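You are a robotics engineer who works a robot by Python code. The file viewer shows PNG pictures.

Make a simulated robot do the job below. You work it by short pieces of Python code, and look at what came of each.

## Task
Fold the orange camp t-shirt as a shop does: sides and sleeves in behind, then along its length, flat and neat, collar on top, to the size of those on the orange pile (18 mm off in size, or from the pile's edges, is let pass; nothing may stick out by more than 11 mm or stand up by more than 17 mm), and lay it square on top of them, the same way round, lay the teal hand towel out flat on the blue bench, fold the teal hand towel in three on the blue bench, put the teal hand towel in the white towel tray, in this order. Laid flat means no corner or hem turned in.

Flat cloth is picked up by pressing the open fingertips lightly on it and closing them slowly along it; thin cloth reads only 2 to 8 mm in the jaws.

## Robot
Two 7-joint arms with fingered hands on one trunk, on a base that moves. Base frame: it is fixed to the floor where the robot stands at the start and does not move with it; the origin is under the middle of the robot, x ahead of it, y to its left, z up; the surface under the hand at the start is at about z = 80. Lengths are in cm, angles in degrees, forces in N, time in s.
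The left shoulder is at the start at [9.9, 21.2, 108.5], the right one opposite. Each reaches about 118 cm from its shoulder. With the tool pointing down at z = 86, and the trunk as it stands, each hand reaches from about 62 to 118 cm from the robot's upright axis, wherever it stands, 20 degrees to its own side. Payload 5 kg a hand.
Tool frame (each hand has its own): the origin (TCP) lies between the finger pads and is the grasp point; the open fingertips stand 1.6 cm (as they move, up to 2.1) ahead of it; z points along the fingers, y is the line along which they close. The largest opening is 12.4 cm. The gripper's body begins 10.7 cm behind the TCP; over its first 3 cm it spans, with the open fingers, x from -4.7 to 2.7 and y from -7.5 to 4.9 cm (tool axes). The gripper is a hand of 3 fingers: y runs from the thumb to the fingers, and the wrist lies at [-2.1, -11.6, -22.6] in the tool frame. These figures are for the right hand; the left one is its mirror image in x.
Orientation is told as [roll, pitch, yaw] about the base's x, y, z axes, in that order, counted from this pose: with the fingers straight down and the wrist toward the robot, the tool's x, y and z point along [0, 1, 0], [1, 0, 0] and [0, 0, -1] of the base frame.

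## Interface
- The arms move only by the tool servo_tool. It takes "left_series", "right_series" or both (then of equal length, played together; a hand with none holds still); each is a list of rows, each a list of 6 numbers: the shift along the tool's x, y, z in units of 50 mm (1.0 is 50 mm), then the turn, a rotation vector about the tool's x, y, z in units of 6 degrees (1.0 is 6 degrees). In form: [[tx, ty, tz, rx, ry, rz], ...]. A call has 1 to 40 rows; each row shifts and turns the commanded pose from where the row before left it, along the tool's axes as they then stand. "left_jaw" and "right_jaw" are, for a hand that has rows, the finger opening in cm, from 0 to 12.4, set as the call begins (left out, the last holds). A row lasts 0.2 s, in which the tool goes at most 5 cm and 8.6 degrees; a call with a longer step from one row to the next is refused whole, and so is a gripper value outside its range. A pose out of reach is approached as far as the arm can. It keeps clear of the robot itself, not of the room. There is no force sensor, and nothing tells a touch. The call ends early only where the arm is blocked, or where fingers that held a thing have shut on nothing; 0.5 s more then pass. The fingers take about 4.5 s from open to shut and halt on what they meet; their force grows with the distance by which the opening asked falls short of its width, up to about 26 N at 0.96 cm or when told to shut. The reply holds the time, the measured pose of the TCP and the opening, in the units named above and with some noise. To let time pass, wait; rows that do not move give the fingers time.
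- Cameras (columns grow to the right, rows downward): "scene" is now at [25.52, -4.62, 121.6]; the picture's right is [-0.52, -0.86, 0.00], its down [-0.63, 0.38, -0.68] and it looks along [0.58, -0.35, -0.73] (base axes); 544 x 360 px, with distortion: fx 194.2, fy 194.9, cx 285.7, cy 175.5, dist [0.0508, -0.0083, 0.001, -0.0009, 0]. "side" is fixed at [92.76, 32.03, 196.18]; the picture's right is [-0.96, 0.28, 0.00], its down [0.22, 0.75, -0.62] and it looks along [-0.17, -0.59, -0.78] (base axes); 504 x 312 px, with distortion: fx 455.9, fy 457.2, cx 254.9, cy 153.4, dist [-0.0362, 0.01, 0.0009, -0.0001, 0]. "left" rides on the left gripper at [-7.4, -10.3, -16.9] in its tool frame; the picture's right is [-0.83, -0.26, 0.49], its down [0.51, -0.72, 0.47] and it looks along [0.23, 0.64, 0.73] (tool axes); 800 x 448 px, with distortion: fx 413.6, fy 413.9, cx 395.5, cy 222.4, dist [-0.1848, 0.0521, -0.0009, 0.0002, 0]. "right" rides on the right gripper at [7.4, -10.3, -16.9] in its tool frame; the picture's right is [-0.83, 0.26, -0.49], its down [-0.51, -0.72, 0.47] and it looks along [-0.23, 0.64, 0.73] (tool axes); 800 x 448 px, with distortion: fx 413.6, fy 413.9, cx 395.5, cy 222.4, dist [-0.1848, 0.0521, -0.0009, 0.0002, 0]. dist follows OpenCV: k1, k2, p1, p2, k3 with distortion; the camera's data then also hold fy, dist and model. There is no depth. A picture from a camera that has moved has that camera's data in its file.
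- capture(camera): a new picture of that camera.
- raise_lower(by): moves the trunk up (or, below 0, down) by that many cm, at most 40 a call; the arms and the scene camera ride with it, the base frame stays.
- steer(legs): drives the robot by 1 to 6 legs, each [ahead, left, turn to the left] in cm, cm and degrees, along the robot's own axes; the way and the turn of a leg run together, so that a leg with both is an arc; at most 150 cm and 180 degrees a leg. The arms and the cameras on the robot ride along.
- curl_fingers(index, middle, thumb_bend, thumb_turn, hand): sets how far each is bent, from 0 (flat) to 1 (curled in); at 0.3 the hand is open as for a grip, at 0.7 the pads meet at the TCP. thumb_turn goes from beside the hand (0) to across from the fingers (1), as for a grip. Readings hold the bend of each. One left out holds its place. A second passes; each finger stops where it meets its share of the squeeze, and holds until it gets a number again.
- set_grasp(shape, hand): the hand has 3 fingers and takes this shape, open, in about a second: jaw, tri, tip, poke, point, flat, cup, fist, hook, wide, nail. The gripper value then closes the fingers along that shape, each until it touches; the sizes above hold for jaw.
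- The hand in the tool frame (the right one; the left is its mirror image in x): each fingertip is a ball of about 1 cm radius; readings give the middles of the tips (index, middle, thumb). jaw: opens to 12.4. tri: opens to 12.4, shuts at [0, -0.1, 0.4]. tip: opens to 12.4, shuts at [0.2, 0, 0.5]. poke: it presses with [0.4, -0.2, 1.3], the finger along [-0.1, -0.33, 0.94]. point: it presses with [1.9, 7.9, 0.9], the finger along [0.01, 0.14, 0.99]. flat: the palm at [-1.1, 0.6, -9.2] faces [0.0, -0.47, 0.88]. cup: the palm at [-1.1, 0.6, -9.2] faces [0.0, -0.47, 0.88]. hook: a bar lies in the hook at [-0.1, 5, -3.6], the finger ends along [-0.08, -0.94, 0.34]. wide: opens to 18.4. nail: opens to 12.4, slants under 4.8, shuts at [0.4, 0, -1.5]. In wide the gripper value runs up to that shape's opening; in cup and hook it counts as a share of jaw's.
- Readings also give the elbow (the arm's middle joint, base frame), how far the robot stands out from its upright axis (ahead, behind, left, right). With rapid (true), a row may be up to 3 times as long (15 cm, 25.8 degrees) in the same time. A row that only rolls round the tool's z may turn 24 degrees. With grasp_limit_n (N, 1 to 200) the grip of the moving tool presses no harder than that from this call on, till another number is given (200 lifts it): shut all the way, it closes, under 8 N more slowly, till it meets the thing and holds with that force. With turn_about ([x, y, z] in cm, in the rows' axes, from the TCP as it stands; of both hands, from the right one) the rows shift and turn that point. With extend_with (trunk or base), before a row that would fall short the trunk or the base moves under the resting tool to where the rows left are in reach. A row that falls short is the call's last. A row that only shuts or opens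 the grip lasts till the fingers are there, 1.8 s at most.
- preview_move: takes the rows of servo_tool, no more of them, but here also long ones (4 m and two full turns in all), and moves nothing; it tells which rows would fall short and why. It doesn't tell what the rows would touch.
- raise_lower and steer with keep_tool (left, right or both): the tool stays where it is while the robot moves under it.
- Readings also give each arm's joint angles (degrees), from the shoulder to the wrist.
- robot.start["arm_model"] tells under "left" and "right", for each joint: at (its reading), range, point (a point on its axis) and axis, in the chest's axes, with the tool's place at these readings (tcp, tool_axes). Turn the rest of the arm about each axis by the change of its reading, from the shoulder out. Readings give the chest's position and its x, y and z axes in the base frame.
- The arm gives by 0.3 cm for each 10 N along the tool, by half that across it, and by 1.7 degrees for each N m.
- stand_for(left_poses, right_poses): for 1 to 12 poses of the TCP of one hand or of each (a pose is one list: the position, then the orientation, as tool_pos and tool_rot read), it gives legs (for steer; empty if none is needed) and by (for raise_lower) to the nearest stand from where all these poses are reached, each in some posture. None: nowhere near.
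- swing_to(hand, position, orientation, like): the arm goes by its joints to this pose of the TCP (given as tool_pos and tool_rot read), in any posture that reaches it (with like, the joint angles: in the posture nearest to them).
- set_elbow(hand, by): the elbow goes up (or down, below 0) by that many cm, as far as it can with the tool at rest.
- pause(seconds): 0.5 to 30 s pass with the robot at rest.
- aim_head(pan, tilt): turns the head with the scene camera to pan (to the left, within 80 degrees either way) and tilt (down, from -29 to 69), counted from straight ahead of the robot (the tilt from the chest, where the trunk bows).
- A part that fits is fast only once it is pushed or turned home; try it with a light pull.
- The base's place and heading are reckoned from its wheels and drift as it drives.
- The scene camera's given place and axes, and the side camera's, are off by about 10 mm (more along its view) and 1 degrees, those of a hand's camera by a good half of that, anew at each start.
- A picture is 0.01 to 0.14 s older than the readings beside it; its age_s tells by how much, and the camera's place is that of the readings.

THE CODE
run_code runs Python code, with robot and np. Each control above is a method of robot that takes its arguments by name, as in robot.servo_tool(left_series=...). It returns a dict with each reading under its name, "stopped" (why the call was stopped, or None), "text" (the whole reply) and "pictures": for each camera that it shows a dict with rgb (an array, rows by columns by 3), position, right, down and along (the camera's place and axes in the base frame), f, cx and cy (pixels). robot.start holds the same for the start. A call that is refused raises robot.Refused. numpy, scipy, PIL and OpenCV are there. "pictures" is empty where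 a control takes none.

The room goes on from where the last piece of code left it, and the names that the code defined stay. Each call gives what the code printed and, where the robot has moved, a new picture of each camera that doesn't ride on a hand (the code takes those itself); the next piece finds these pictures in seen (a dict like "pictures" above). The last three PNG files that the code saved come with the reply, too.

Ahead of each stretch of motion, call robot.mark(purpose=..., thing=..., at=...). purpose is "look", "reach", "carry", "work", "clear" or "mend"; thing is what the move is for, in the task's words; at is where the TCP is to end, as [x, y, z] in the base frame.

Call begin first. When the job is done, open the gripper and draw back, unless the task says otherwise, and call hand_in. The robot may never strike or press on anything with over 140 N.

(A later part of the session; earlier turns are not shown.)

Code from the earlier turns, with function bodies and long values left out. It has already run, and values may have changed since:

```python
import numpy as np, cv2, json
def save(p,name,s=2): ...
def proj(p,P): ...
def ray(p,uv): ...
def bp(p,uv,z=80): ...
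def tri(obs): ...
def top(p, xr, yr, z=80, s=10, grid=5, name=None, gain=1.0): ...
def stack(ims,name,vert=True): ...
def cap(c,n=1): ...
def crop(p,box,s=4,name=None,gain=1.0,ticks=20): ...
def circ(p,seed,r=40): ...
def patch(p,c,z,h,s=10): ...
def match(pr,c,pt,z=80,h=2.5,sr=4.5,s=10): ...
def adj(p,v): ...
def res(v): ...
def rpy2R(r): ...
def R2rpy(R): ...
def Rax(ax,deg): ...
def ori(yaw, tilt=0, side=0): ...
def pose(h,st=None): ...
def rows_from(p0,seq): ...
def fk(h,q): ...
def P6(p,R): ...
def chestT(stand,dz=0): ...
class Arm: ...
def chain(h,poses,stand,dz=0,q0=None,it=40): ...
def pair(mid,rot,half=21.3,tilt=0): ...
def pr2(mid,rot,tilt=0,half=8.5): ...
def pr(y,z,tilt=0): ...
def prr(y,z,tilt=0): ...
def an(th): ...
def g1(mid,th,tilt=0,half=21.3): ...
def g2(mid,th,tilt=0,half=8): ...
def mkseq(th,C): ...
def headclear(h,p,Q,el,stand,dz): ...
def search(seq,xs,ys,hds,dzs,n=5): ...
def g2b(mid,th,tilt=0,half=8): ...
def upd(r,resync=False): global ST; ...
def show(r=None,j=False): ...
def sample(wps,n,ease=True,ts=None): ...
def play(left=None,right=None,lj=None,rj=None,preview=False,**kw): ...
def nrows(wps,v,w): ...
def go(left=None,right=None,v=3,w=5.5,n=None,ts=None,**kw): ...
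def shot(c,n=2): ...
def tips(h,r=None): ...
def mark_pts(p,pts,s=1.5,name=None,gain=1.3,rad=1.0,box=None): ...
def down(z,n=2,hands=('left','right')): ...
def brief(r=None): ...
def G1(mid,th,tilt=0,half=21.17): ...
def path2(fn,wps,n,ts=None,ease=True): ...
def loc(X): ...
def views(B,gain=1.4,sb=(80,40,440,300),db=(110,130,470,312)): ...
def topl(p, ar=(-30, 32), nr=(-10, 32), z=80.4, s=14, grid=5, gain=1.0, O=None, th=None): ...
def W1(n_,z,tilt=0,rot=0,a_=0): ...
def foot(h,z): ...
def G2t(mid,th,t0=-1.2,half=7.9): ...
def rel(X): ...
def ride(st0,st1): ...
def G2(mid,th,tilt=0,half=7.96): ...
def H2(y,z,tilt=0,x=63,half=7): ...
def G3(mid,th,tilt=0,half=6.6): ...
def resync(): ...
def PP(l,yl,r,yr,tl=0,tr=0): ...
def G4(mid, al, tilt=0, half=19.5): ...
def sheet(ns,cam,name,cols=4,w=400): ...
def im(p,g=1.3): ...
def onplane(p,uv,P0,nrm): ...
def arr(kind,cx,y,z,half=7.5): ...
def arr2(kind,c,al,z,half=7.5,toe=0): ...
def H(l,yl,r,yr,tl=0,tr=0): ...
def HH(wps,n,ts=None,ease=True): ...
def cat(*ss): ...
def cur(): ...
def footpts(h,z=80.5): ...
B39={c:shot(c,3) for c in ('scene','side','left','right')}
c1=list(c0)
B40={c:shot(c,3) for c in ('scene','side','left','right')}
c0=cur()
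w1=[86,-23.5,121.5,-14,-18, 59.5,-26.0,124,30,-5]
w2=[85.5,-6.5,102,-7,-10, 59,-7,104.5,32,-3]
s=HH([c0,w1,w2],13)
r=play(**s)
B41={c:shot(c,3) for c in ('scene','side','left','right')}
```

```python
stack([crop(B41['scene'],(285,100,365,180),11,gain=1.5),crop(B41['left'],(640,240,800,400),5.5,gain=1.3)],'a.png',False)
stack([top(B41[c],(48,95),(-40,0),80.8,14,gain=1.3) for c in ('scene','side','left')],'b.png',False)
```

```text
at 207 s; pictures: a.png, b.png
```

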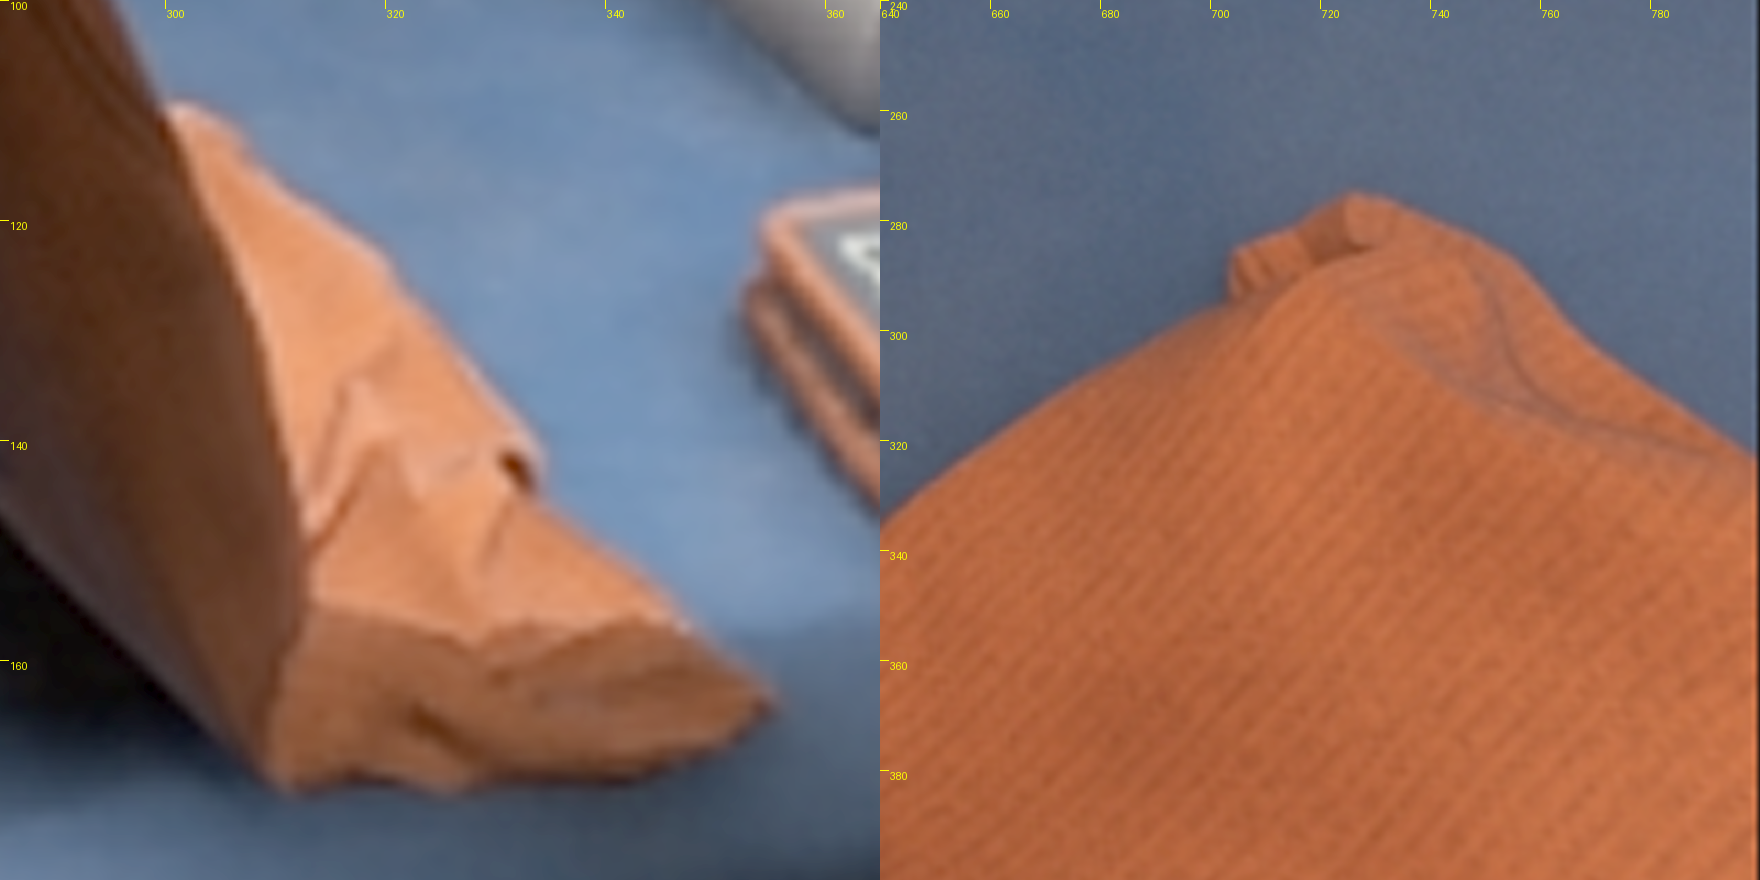

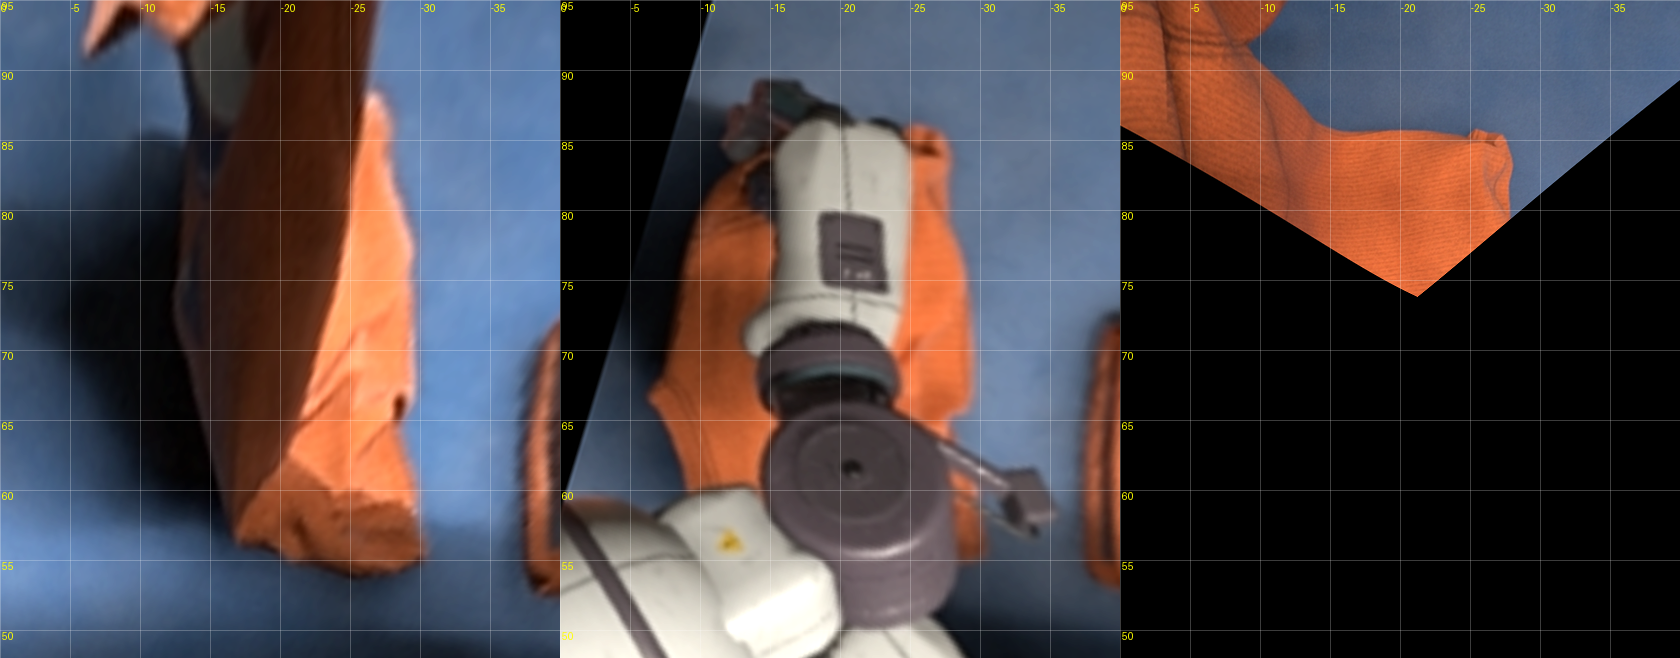

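```python
c0=cur()
w1=[85.3,8,92,-3,-4, 58.9,8.5,93,34,-2]
w2=[85.2,13.3,87.5,0,-1, 58.8,13.6,88,35,-2]
w3=[85.2,12.0,83.3,0,-1, 59.2,12.2,83.5,35,-2]
s=cat(HH([c0,w1,w2],11),HH([w2,w3],3))
pv=play(preview=True,**s)['text']; print(pv[:200])
r=play(**s); show()
B42={c:shot(c,3) for c in ('scene','side','left','right')}
stack([crop(B42['scene'],(160,60,400,220),4,gain=1.5),crop(B42['side'],(190,170,390,312),4.5,gain=1.4)],'a.png',False)
stack([im(B42['left'],1.2),im(B42['right'],1.2)],'b.png',True)
```

```text
every row is in reach
left fingertips at the last pose, as now bent (base frame): [[85.7, 11.0, 82.8], [85.4, 13.6, 83.0], [83.9, 12.0, 82.9]]
right fingertips at the last pose, as now bent (base frame): [[59.1, 13.1, 82.9], [60.7, 11.2, 82.9], [58.0, 11.1, 82.8]]
every row is in reach
left fingertips at the last pose, as now bent (base frame): [[85.7, 11.0, 82.8], [85.4, 13.6, 83.0], [83.9, 12.0, 82.9]]
right fingertips at the last pose, as now bent (base fram
t 211.0 stopped None
left [85.17, 11.96, 83.39] [0.2, -1.1, 0.0] w 0.0 err [-0.03 -0.04  0.09] 0.2 [0.7, 0.72, 0.7, 1.0] 
right [59.27, 12.11, 83.4] [0.2, -2.0, 35.1] w 0.0 err [ 0.07 -0.09 -0.1 ] 0.2 [0.7, 0.71, 0.69, 1.0]
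at 211 s; pictures: scene, side, a.png, b.png
```

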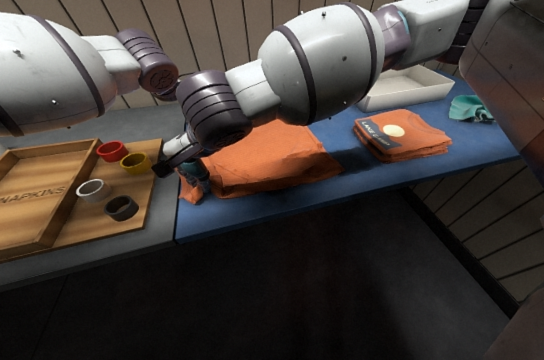

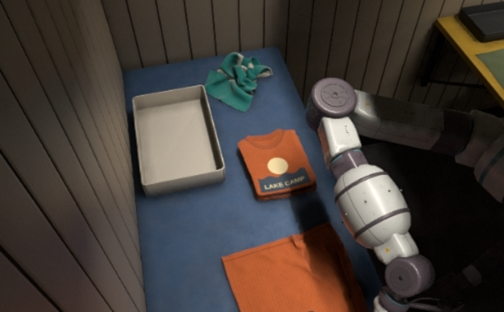

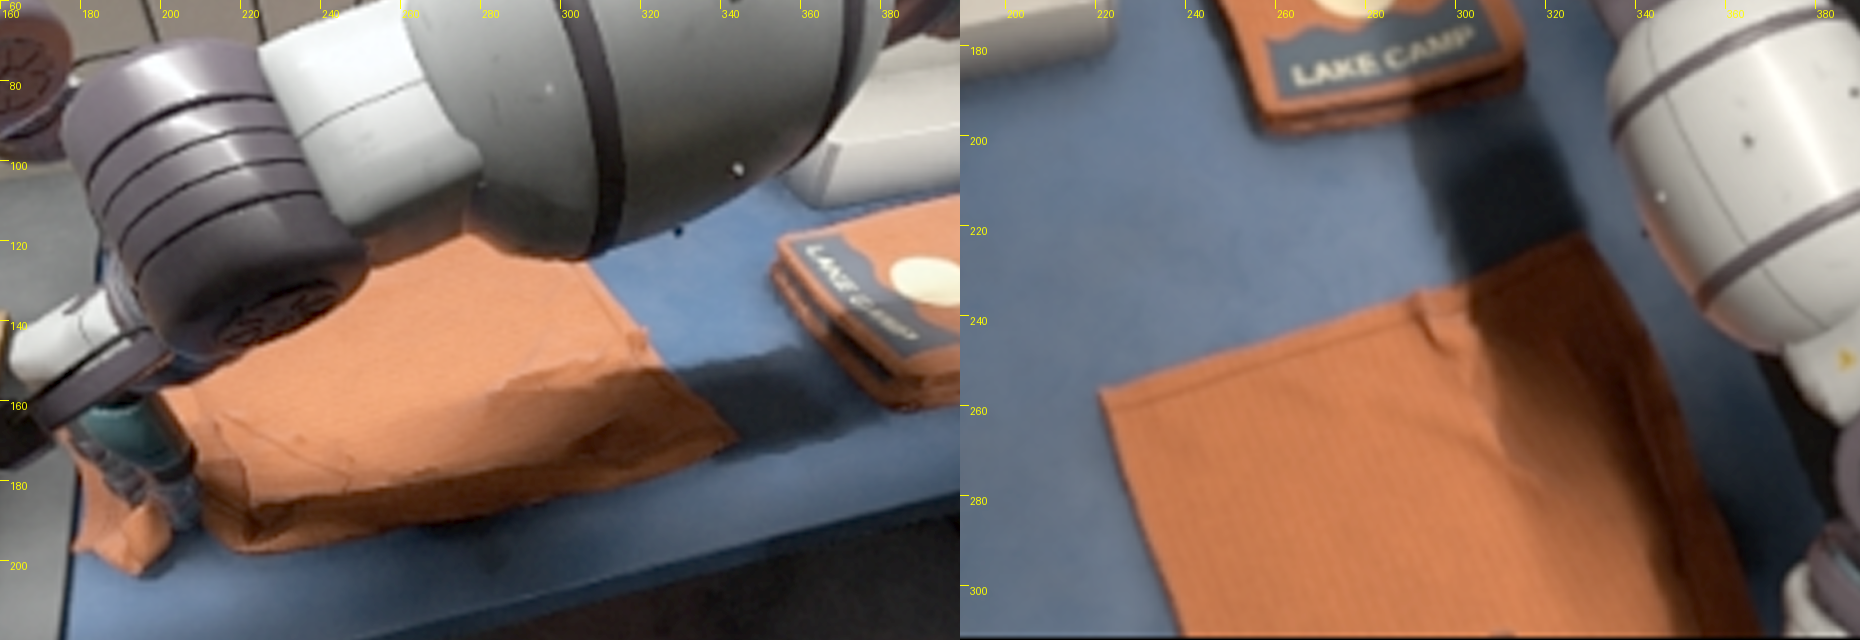

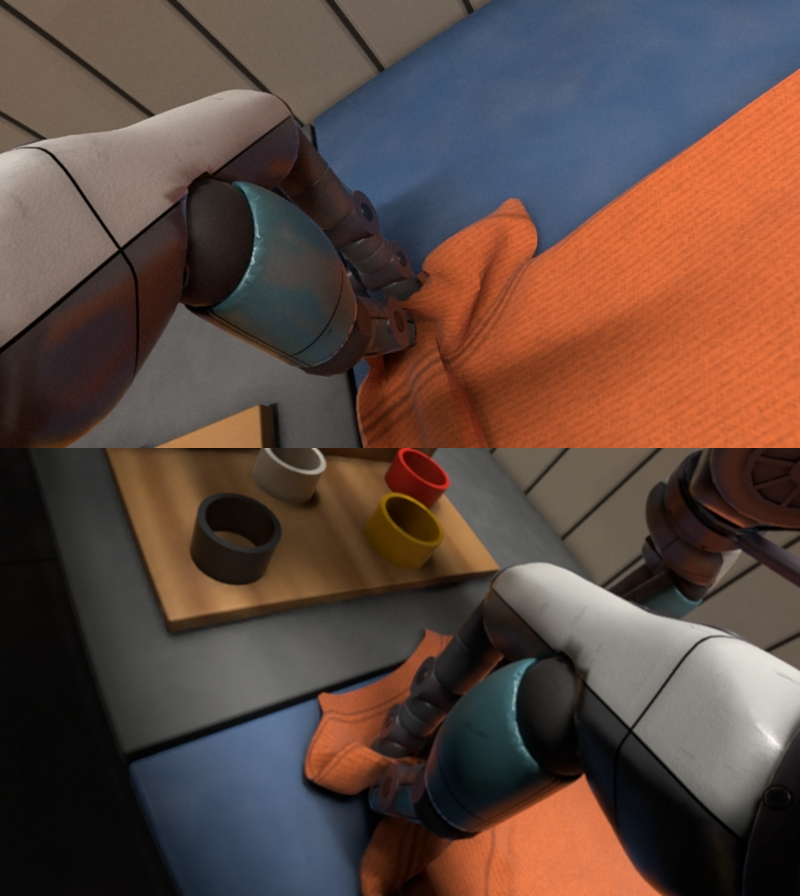

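```python
robot.mark(purpose="reach",thing="orange camp t-shirt (far hem corner)",at=[84,-24,82])
c0=cur(); L=c0[:5]
s=cat(HH([c0,L+[58.6,12.2,83.6,35,-2]],5),HH([L+[58.6,12.2,83.6,35,-2],L+[58.5,8,92,32,-1],L+[63,-18,101,15,0]],10))
r=play(right=s['right'],rj=4.5); show()
B43={c:shot(c,3) for c in ('scene','side','left','right')}
stack([crop(B43['scene'],(160,60,400,220),4,gain=1.5),crop(B43['side'],(190,170,390,312),4.5,gain=1.4)],'a.png',False)
stack([im(B43['left'],1.2),im(B43['right'],1.2)],'b.png',True)
stack([top(B43[c],(48,95),(-34,24),80.6,10,gain=1.2) for c in ('scene','right','side')],'c.png',False)
```

```text
t 215.8 stopped None
left [85.19, 12.04, 83.36] [0.2, -1.1, 0.0] w 0.0 err [-0.01  0.04  0.06] 0.2 [0.7, 0.72, 0.7, 1.0] 
right [63.11, -18.08, 100.88] [0.0, 0.1, 14.9] w 4.44 err [ 0.11 -0.08 -0.12] 0.1 [0.55, 0.55, 0.56, 1.0]
at 216 s; pictures: scene, side, a.png, b.png, c.png
```

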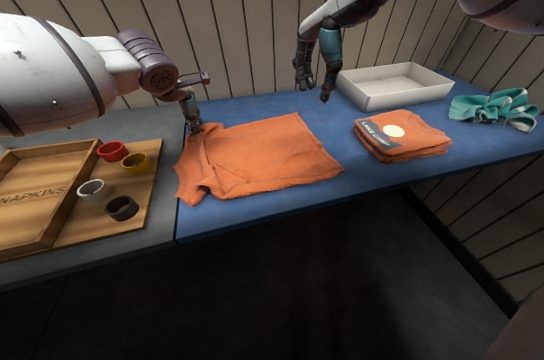

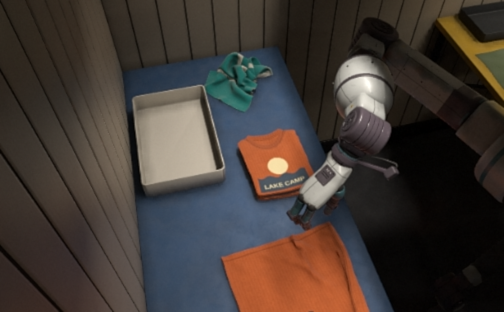

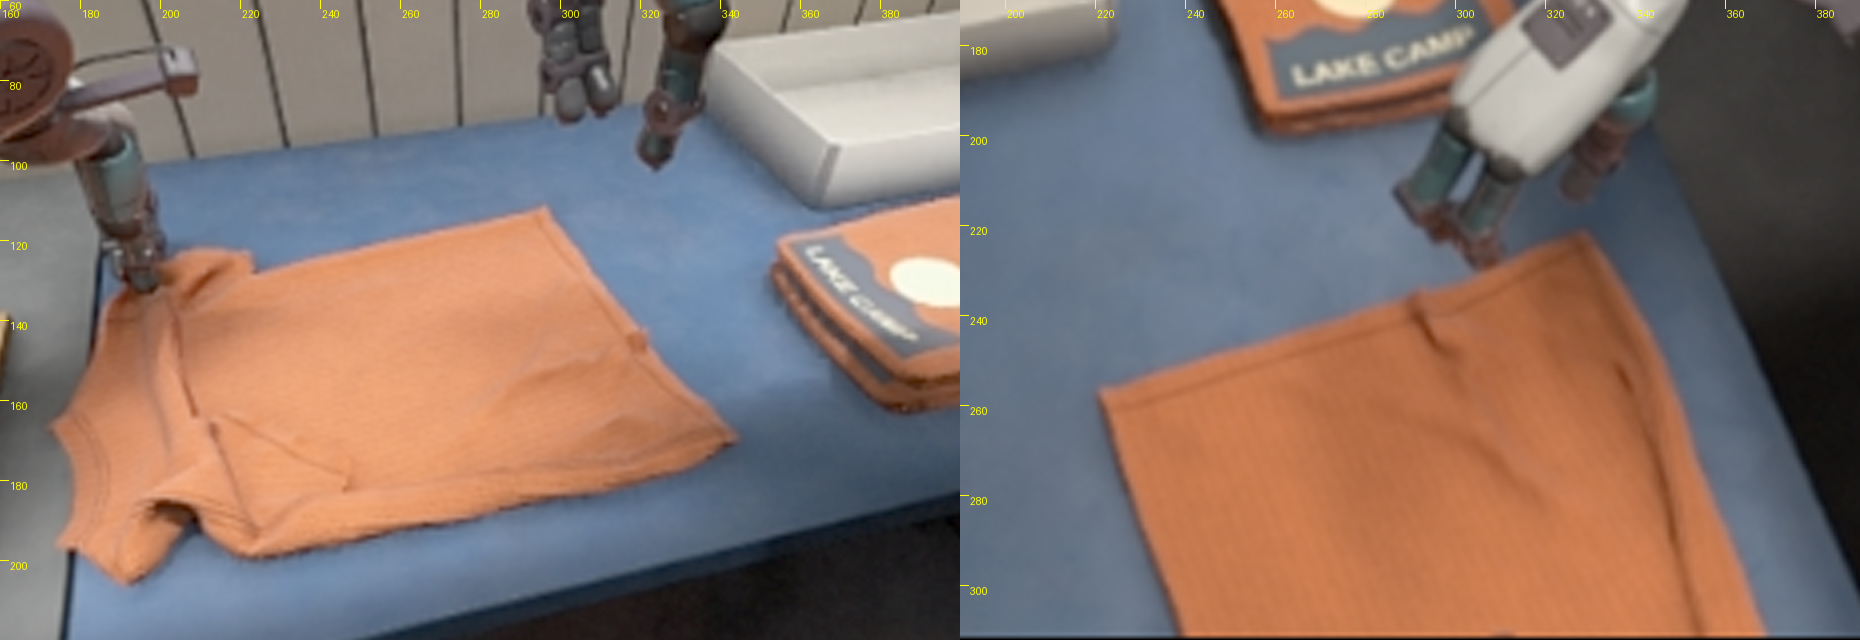

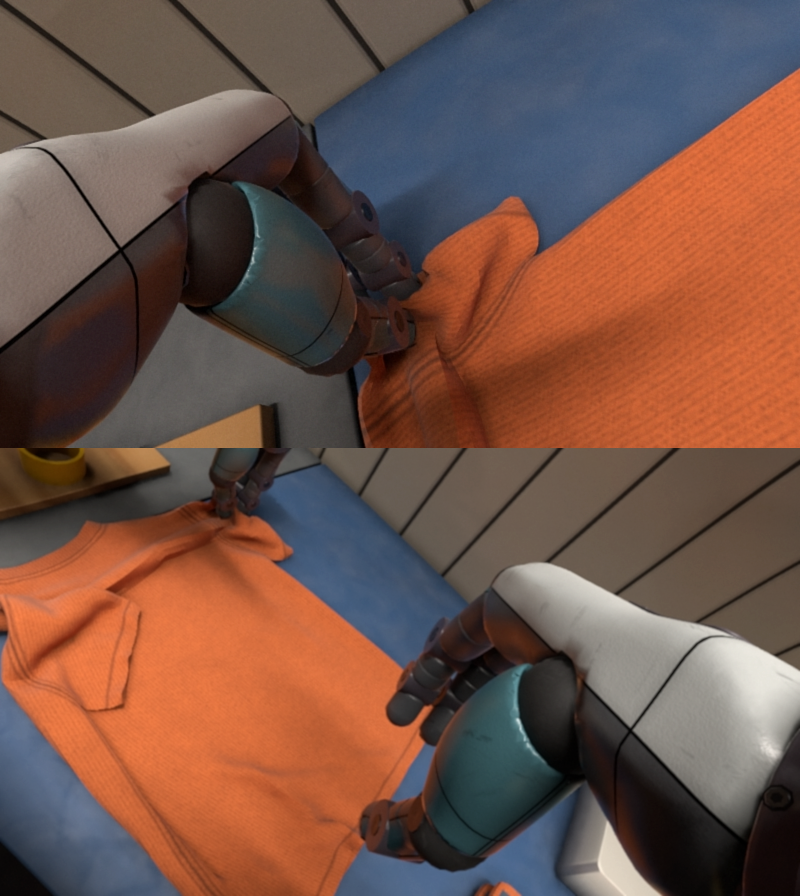

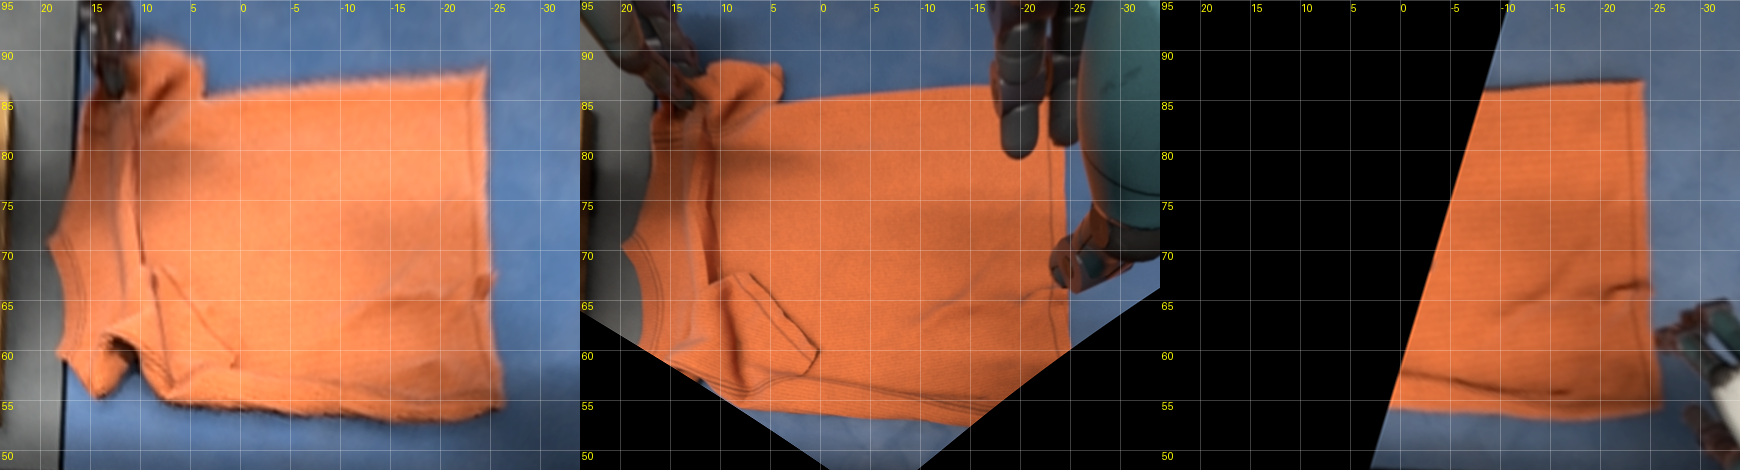

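```python
def SF(C,al):
    a,n=an(al); return lambda lat,alo,z: list(np.array([C[0],C[1],0])-lat*n+alo*a+[0,0,z])
F=SF((78,-5.5),95)
s=[H([85.2,12,83.3],0,[86,-22,82],3),H([70,10,106],0,[72,-26,103],3),H(F(-31,14.1,130),0,F(-31,-22.5,127),5),H(F(-10,14.1,110),5,F(-10,-22.5,107),5),H(F(12,14.1,90.5),5,F(12,-22.5,88),5),H(F(0.4,14.1,83),5,F(3.2,-22.5,83),5)]
search(s,[-3.77],[0.87],[12.8],[0,6],3)
c0=cur(); L=c0[:5]
s=HH([c0,L+[80,-21.5,93,6,1],L+[85.8,-22,85,3,1.4]],9)
r=play(right=s['right']); show()
B44={c:shot(c,3) for c in ('right',)}
mark_pts(B44['right'],footpts('right',80.4),s=1.6,name='a.png')
top(B44['right'],(70,100),(-34,-4),80.4,25,name='b.png',gain=1.2)
```

```text
(0.0, -9, -3.77, 0.87, 12.8, 0, [[42, 26, 9, 22, 36, 34], [28, 27, 13, 27, 25, 33]], [30, 48])
(0.0, -9, -3.77, 0.87, 12.8, 6, [[42, 28, 12, 24, 36, 36], [26, 24, 9, 24, 24, 31]], [27, 47])
t 218.6 stopped None
left [85.17, 11.99, 83.39] [0.2, -1.1, 0.0] w 0.0 err [-0.03 -0.01  0.09] 0.2 [0.7, 0.72, 0.7, 1.0] 
right [85.92, -21.99, 84.94] [-0.1, 1.5, 3.2] w 4.44 err [ 0.12  0.01 -0.06] 0.2 [0.55, 0.55, 0.56, 1.0]
at 219 s; pictures: scene, side, a.png, b.png
```

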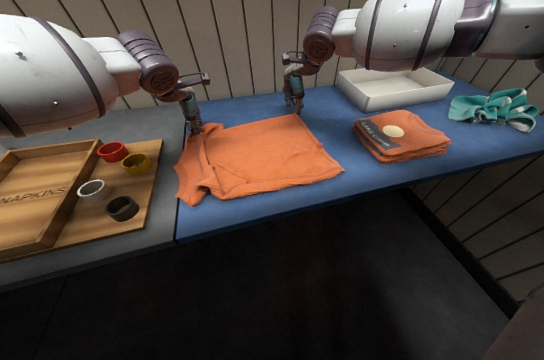

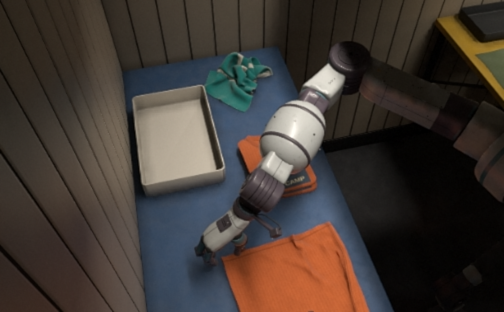

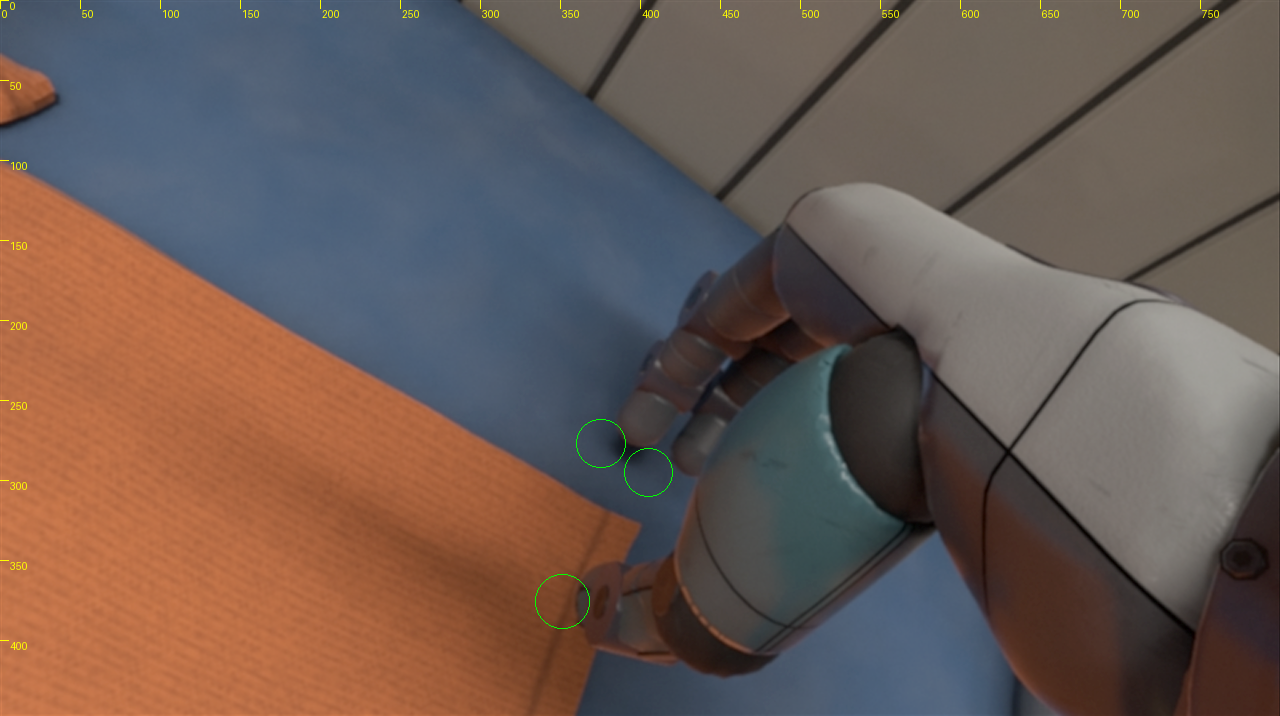

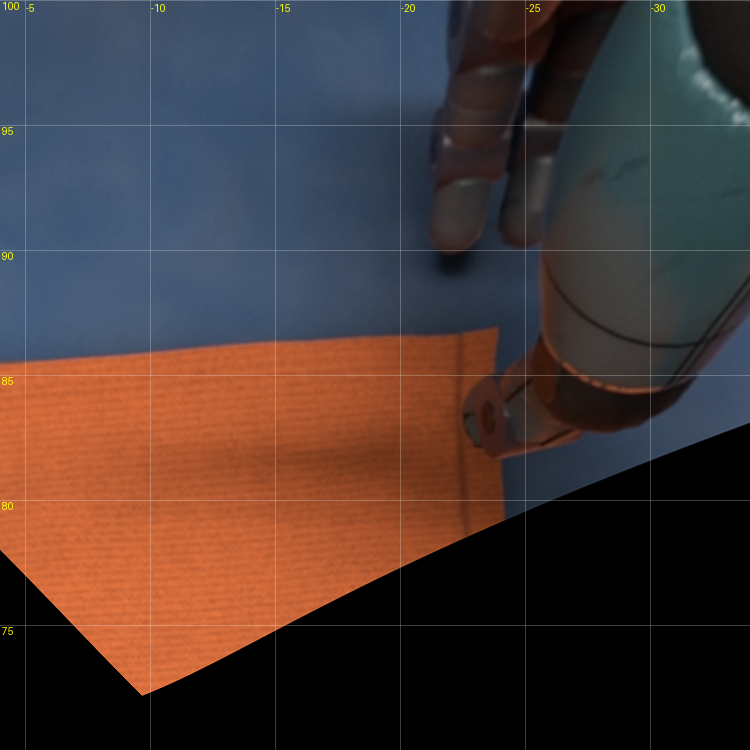

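```python
c0=cur(); L=c0[:5]
c1=L+[85.1,-21.6,81.6,3,1.0]
r=play(right=HH([c0,c1],3)['right']); show()
c2=L+[84.6,-21.6,81.6,3,0.5]
r=play(right=cat(HH([c1,c2],8,ease=False),HH([c2,c2],1))['right'],rj=0); show()
robot.mark(purpose="work",thing="orange camp t-shirt (lay face down, fold far side in)",at=[78,-5,83])
c3=[82,12,90,0,-1, 81.5,-22.5,88,3,0]
r=play(**HH([c2,c3],4)); show()
B45={c:shot(c,2) for c in ('scene','left','right')}
stack([im(B45['left'],1.2),im(B45['right'],1.2)],'a.png',True)
```

```text
t 219.8 stopped None
left [85.12, 11.96, 83.48] [0.2, -1.1, 0.0] w 0.0 err [-0.08 -0.04  0.18] 0.2 [0.69, 0.72, 0.7, 1.0] 
right [85.24, -21.67, 81.93] [-0.2, 0.7, 3.2] w 4.48 err [ 0.14 -0.07  0.33] 0.4 [0.55, 0.55, 0.56, 1.0] 
t 222.1 stopped None
left [85.13, 11.99, 83.45] [0.2, -1.1, 0.0] w 0.0 err [-0.07 -0.01  0.15] 0.2 [0.69, 0.72, 0.7, 1.0] 
right [84.75, -21.54, 81.93] [-0.1, 0.7, 3.2] w 0.0 err [0.15 0.06 0.33] 0.3 [0.71, 0.71, 0.67, 1.0] 
t 224.2 stopped None
left [81.93, 11.97, 90.13] [0.2, -1.1, 0.0] w 0.0 err [-0.07 -0.03  0.13] 0.2 [0.7, 0.72, 0.7, 1.0] 
right [81.64, -22.52, 87.95] [0.1, 0.0, 3.1] w 0.0 err [ 0.14 -0.02 -0.05] 0.1 [0.7, 0.72, 0.68, 1.0]
at 225 s; pictures: scene, side, a.png
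```

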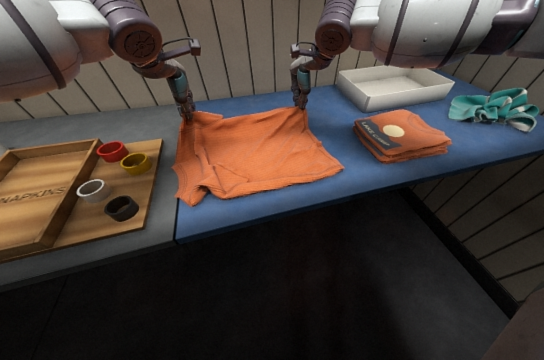

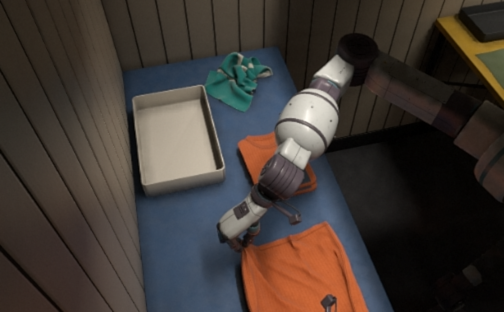

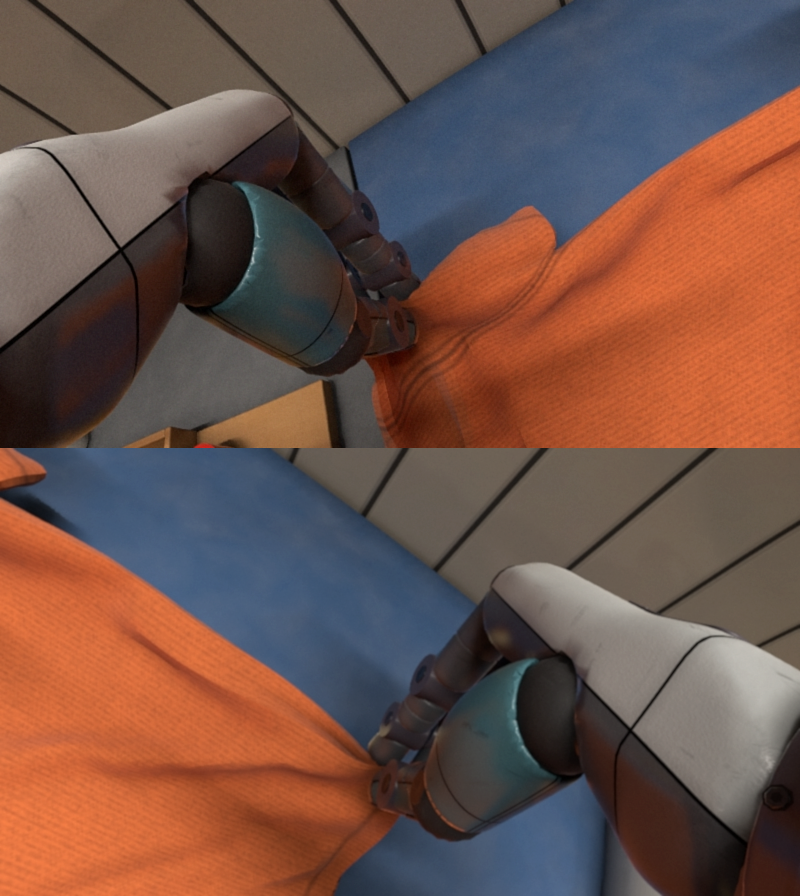

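```python
c0=cur()
top_=F(-29.5,14.0,130)+[2,-5]+F(-29.5,-22.2,127.3)+[5,-5]
mid_=[66,10,110,1,-3, 67.5,-26,107.5,4,-3]
s=HH([c0,mid_,top_],18)
pv=play(preview=True,**s)['text']; print(pv[:200])
if pv.startswith('every row'):
    r=play(**s); show(j=True)
    r=robot.pause(seconds=1.0); upd(r)
    B46={c:shot(c,3) for c in ('scene','side','left','right')}
    stack([crop(B46['scene'],(60,0,460,280),2.5,gain=1.5),crop(B46['side'],(280,60,504,312),2.8,gain=1.5)],'a.png',False)
    stack([im(B46['left'],1.2),im(B46['right'],1.2)],'b.png',True)
```

```text
every row is in reach
left fingertips at the last pose, as now bent (base frame): [[47.9, 4.8, 129.4], [47.5, 7.4, 129.6], [46.1, 5.7, 129.5]]
right fingertips at the last pose, as now bent (base frame): [[51.0, -29.3, 126.8], [50.9, -31.7, 127.0], [49.2, -30.3, 126.7]]
every row is in reach
left fingertips at the last pose, as now bent (base frame): [[47.9, 4.8, 129.4], [47.5, 7.4, 129.6], [46.1, 5.7, 129.5]]
right fingertips at the last pose, as now bent (base fram
t 229.2 stopped None
left [47.3, 5.77, 130.02] [0.0, -5.0, 2.1] w 0.0 err [-0.09 -0.11  0.02] 0.1 [0.69, 0.72, 0.7, 1.0] ([163.1, 26.1, -67.5, 113.9, 94.8, -103.3, 79.9], [30.99, 48.91, 136.31])
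right [50.58, -30.25, 127.28] [0.2, -5.0, 5.2] w 0.0 err [ 0.03 -0.06 -0.02] 0.3 [0.7, 0.72, 0.68, 1.0] ([-2.2, 97.6, 99.6, 122.1, 97.8, -108.8, 46.0], [26.3, -62.21, 116.68])
at 231 s; pictures: scene, side, a.png, b.png
```

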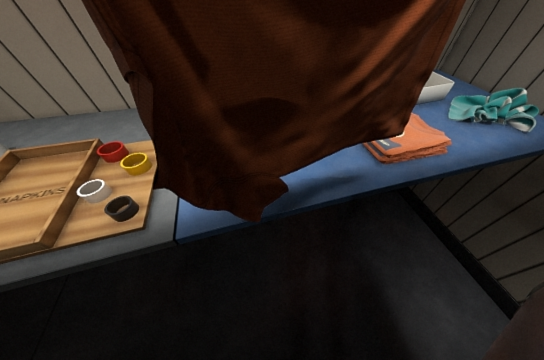

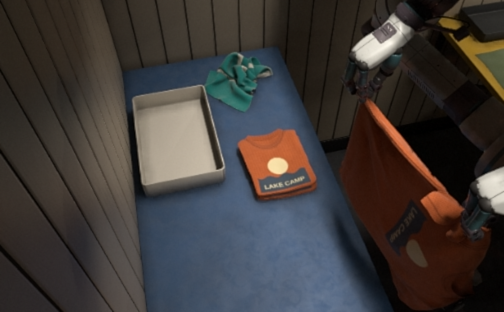

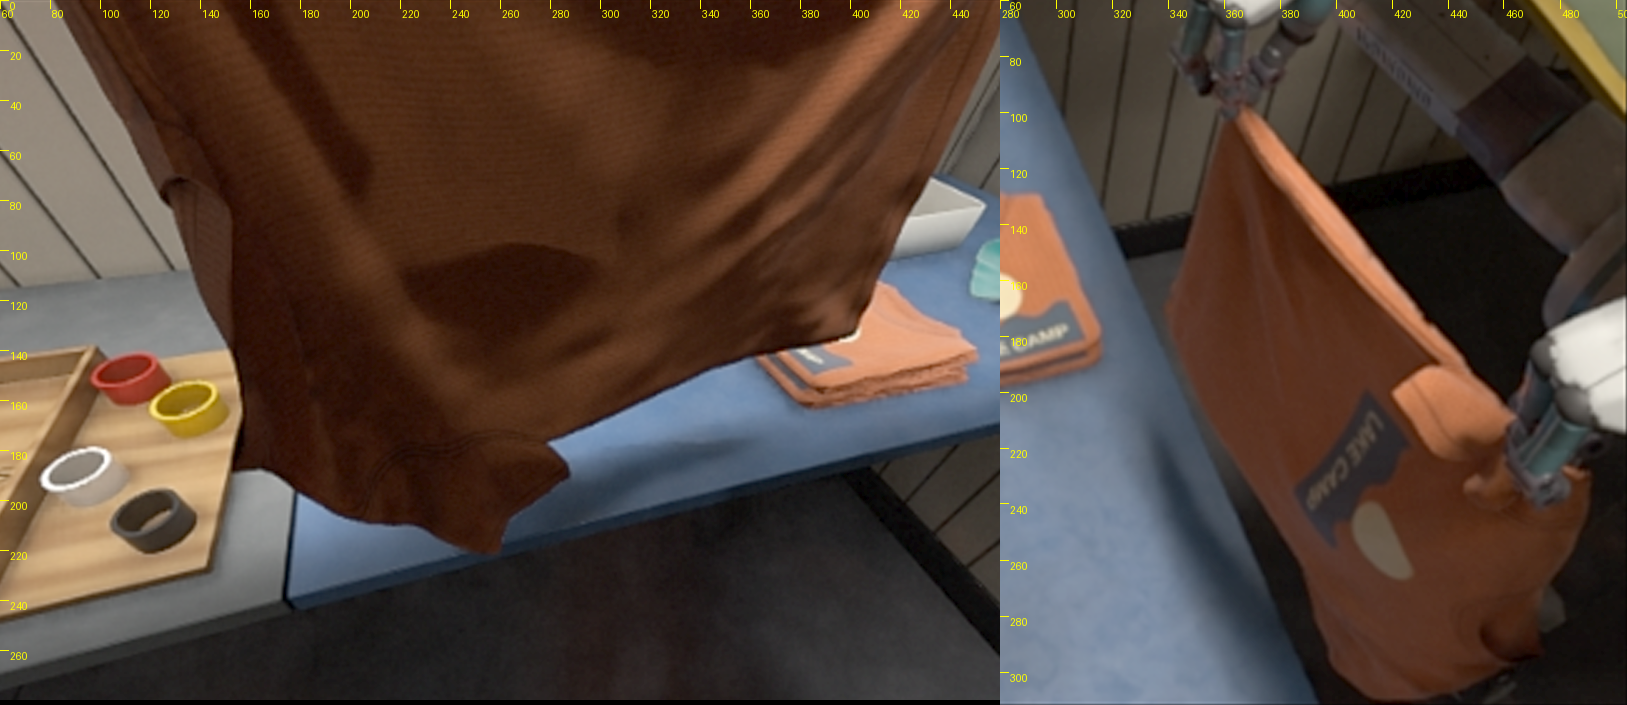

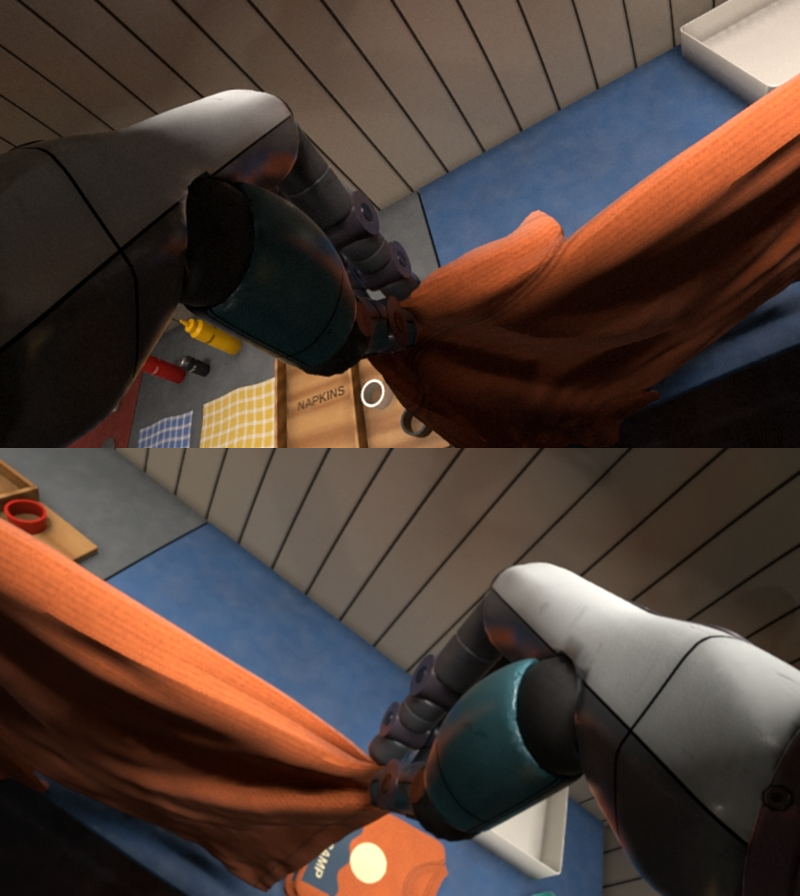

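```python
c0=cur()
top2=F(-29.5,14.8,130)+[2,-5]+F(-29.5,-23.4,127.3)+[5,-5]
r=play(**HH([c0,top2],3)); show()
B47={c:shot(c,3) for c in ('scene','side','left','right')}
stack([crop(B47['scene'],(60,0,460,280),2.5,gain=2.2),crop(B47['side'],(280,60,504,312),2.8,gain=1.5)],'a.png',False)
stack([im(B47['left'],1.4),im(B47['right'],1.4)],'b.png',True)
```

```text
t 231.6 stopped None
left [47.2, 6.56, 130.0] [0.0, -5.1, 2.1] w 0.0 err [-0.12 -0.11  0.  ] 0.1 [0.69, 0.72, 0.7, 1.0] 
right [50.74, -31.45, 127.26] [0.3, -5.0, 5.2] w 0.0 err [ 0.09 -0.07 -0.04] 0.4 [0.7, 0.72, 0.68, 1.0]
at 232 s; pictures: scene, side, a.png, b.png
```

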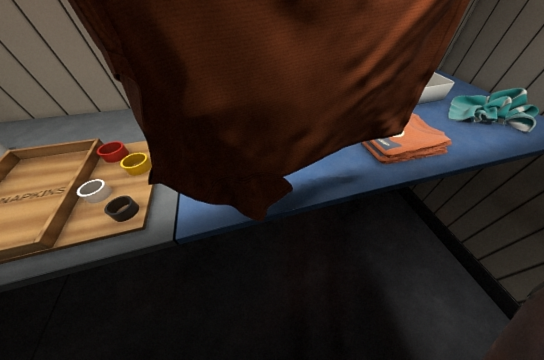

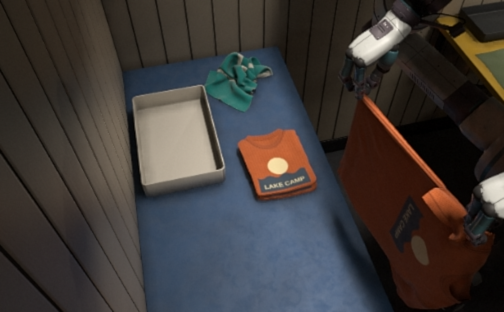

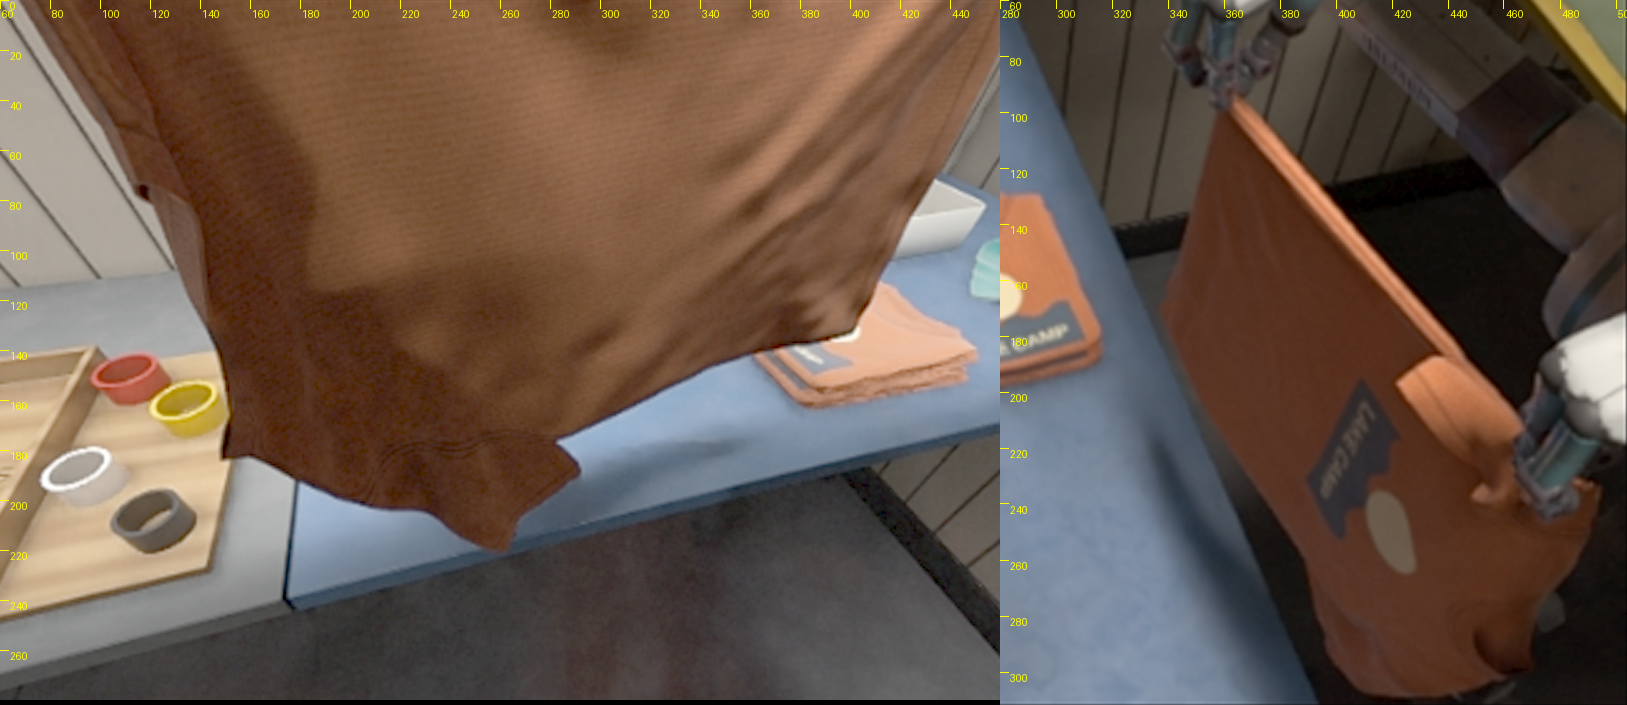

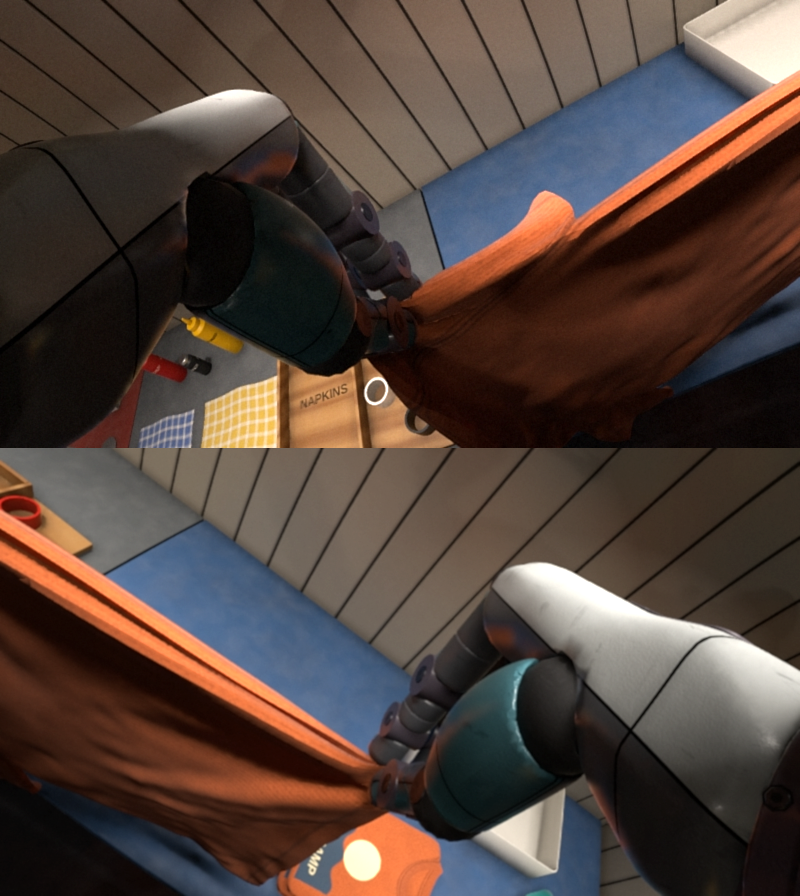

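```python
a,n=an(95); P0=np.array(F(-29.5,0,100))
for nm,uv in dict(tip=(260,220),und=(291,187),hem=(401,134),col=(149,183)).items():
    P=onplane(B47['scene'],uv,P0,n); print(nm,P.round(1),'along',round((P-np.array([78,-5.5,0]))@a,1))
```

```text
tip [47.9 -0.2 77.9] along 7.9
und [48.6 -8.3 86.6] along -0.2
hem [ 51.1 -36.4  92.6] along -28.4
col [46.7 14.1 98.7] along 22.3
at 232 s; pictures: none, as the robot has not moved
```

```python
for nm,obs in dict(und=[('scene',(291,187)),('left',(669,389)),('right',(41,338))],hem=[('scene',(401,134)),('right',(266,438)),('side',(338,175))],col1=[('scene',(149,183)),('side',(473,294))],col2=[('scene',(114,78)),('side',(475,270))]).items():
    P,e=tri([(B47[c],uv) for c,uv in obs]); d=P-np.array([78,-5.5,0]); print(nm,P.round(1),e,'along %.1f lat %.1f'%(d@a,-d@n))
crop(B47['side'],(370,170,504,312),7,'a.png',gain=1.7)
```

```text
und [46.  -7.1 90.3] [0.13, 0.07, 0.17] along 1.2 lat -32.0
hem [ 49.8 -34.   93.2] [0.88, 0.42, 1.11] along -25.9 lat -30.6
col1 [ 40.1  10.6 104.7] [0.02, 0.02] along 19.3 lat -36.4
col2 [ 42.3   8.8 113.9] [0.07, 0.07] along 17.3 lat -34.3
at 232 s; pictures: a.png
```

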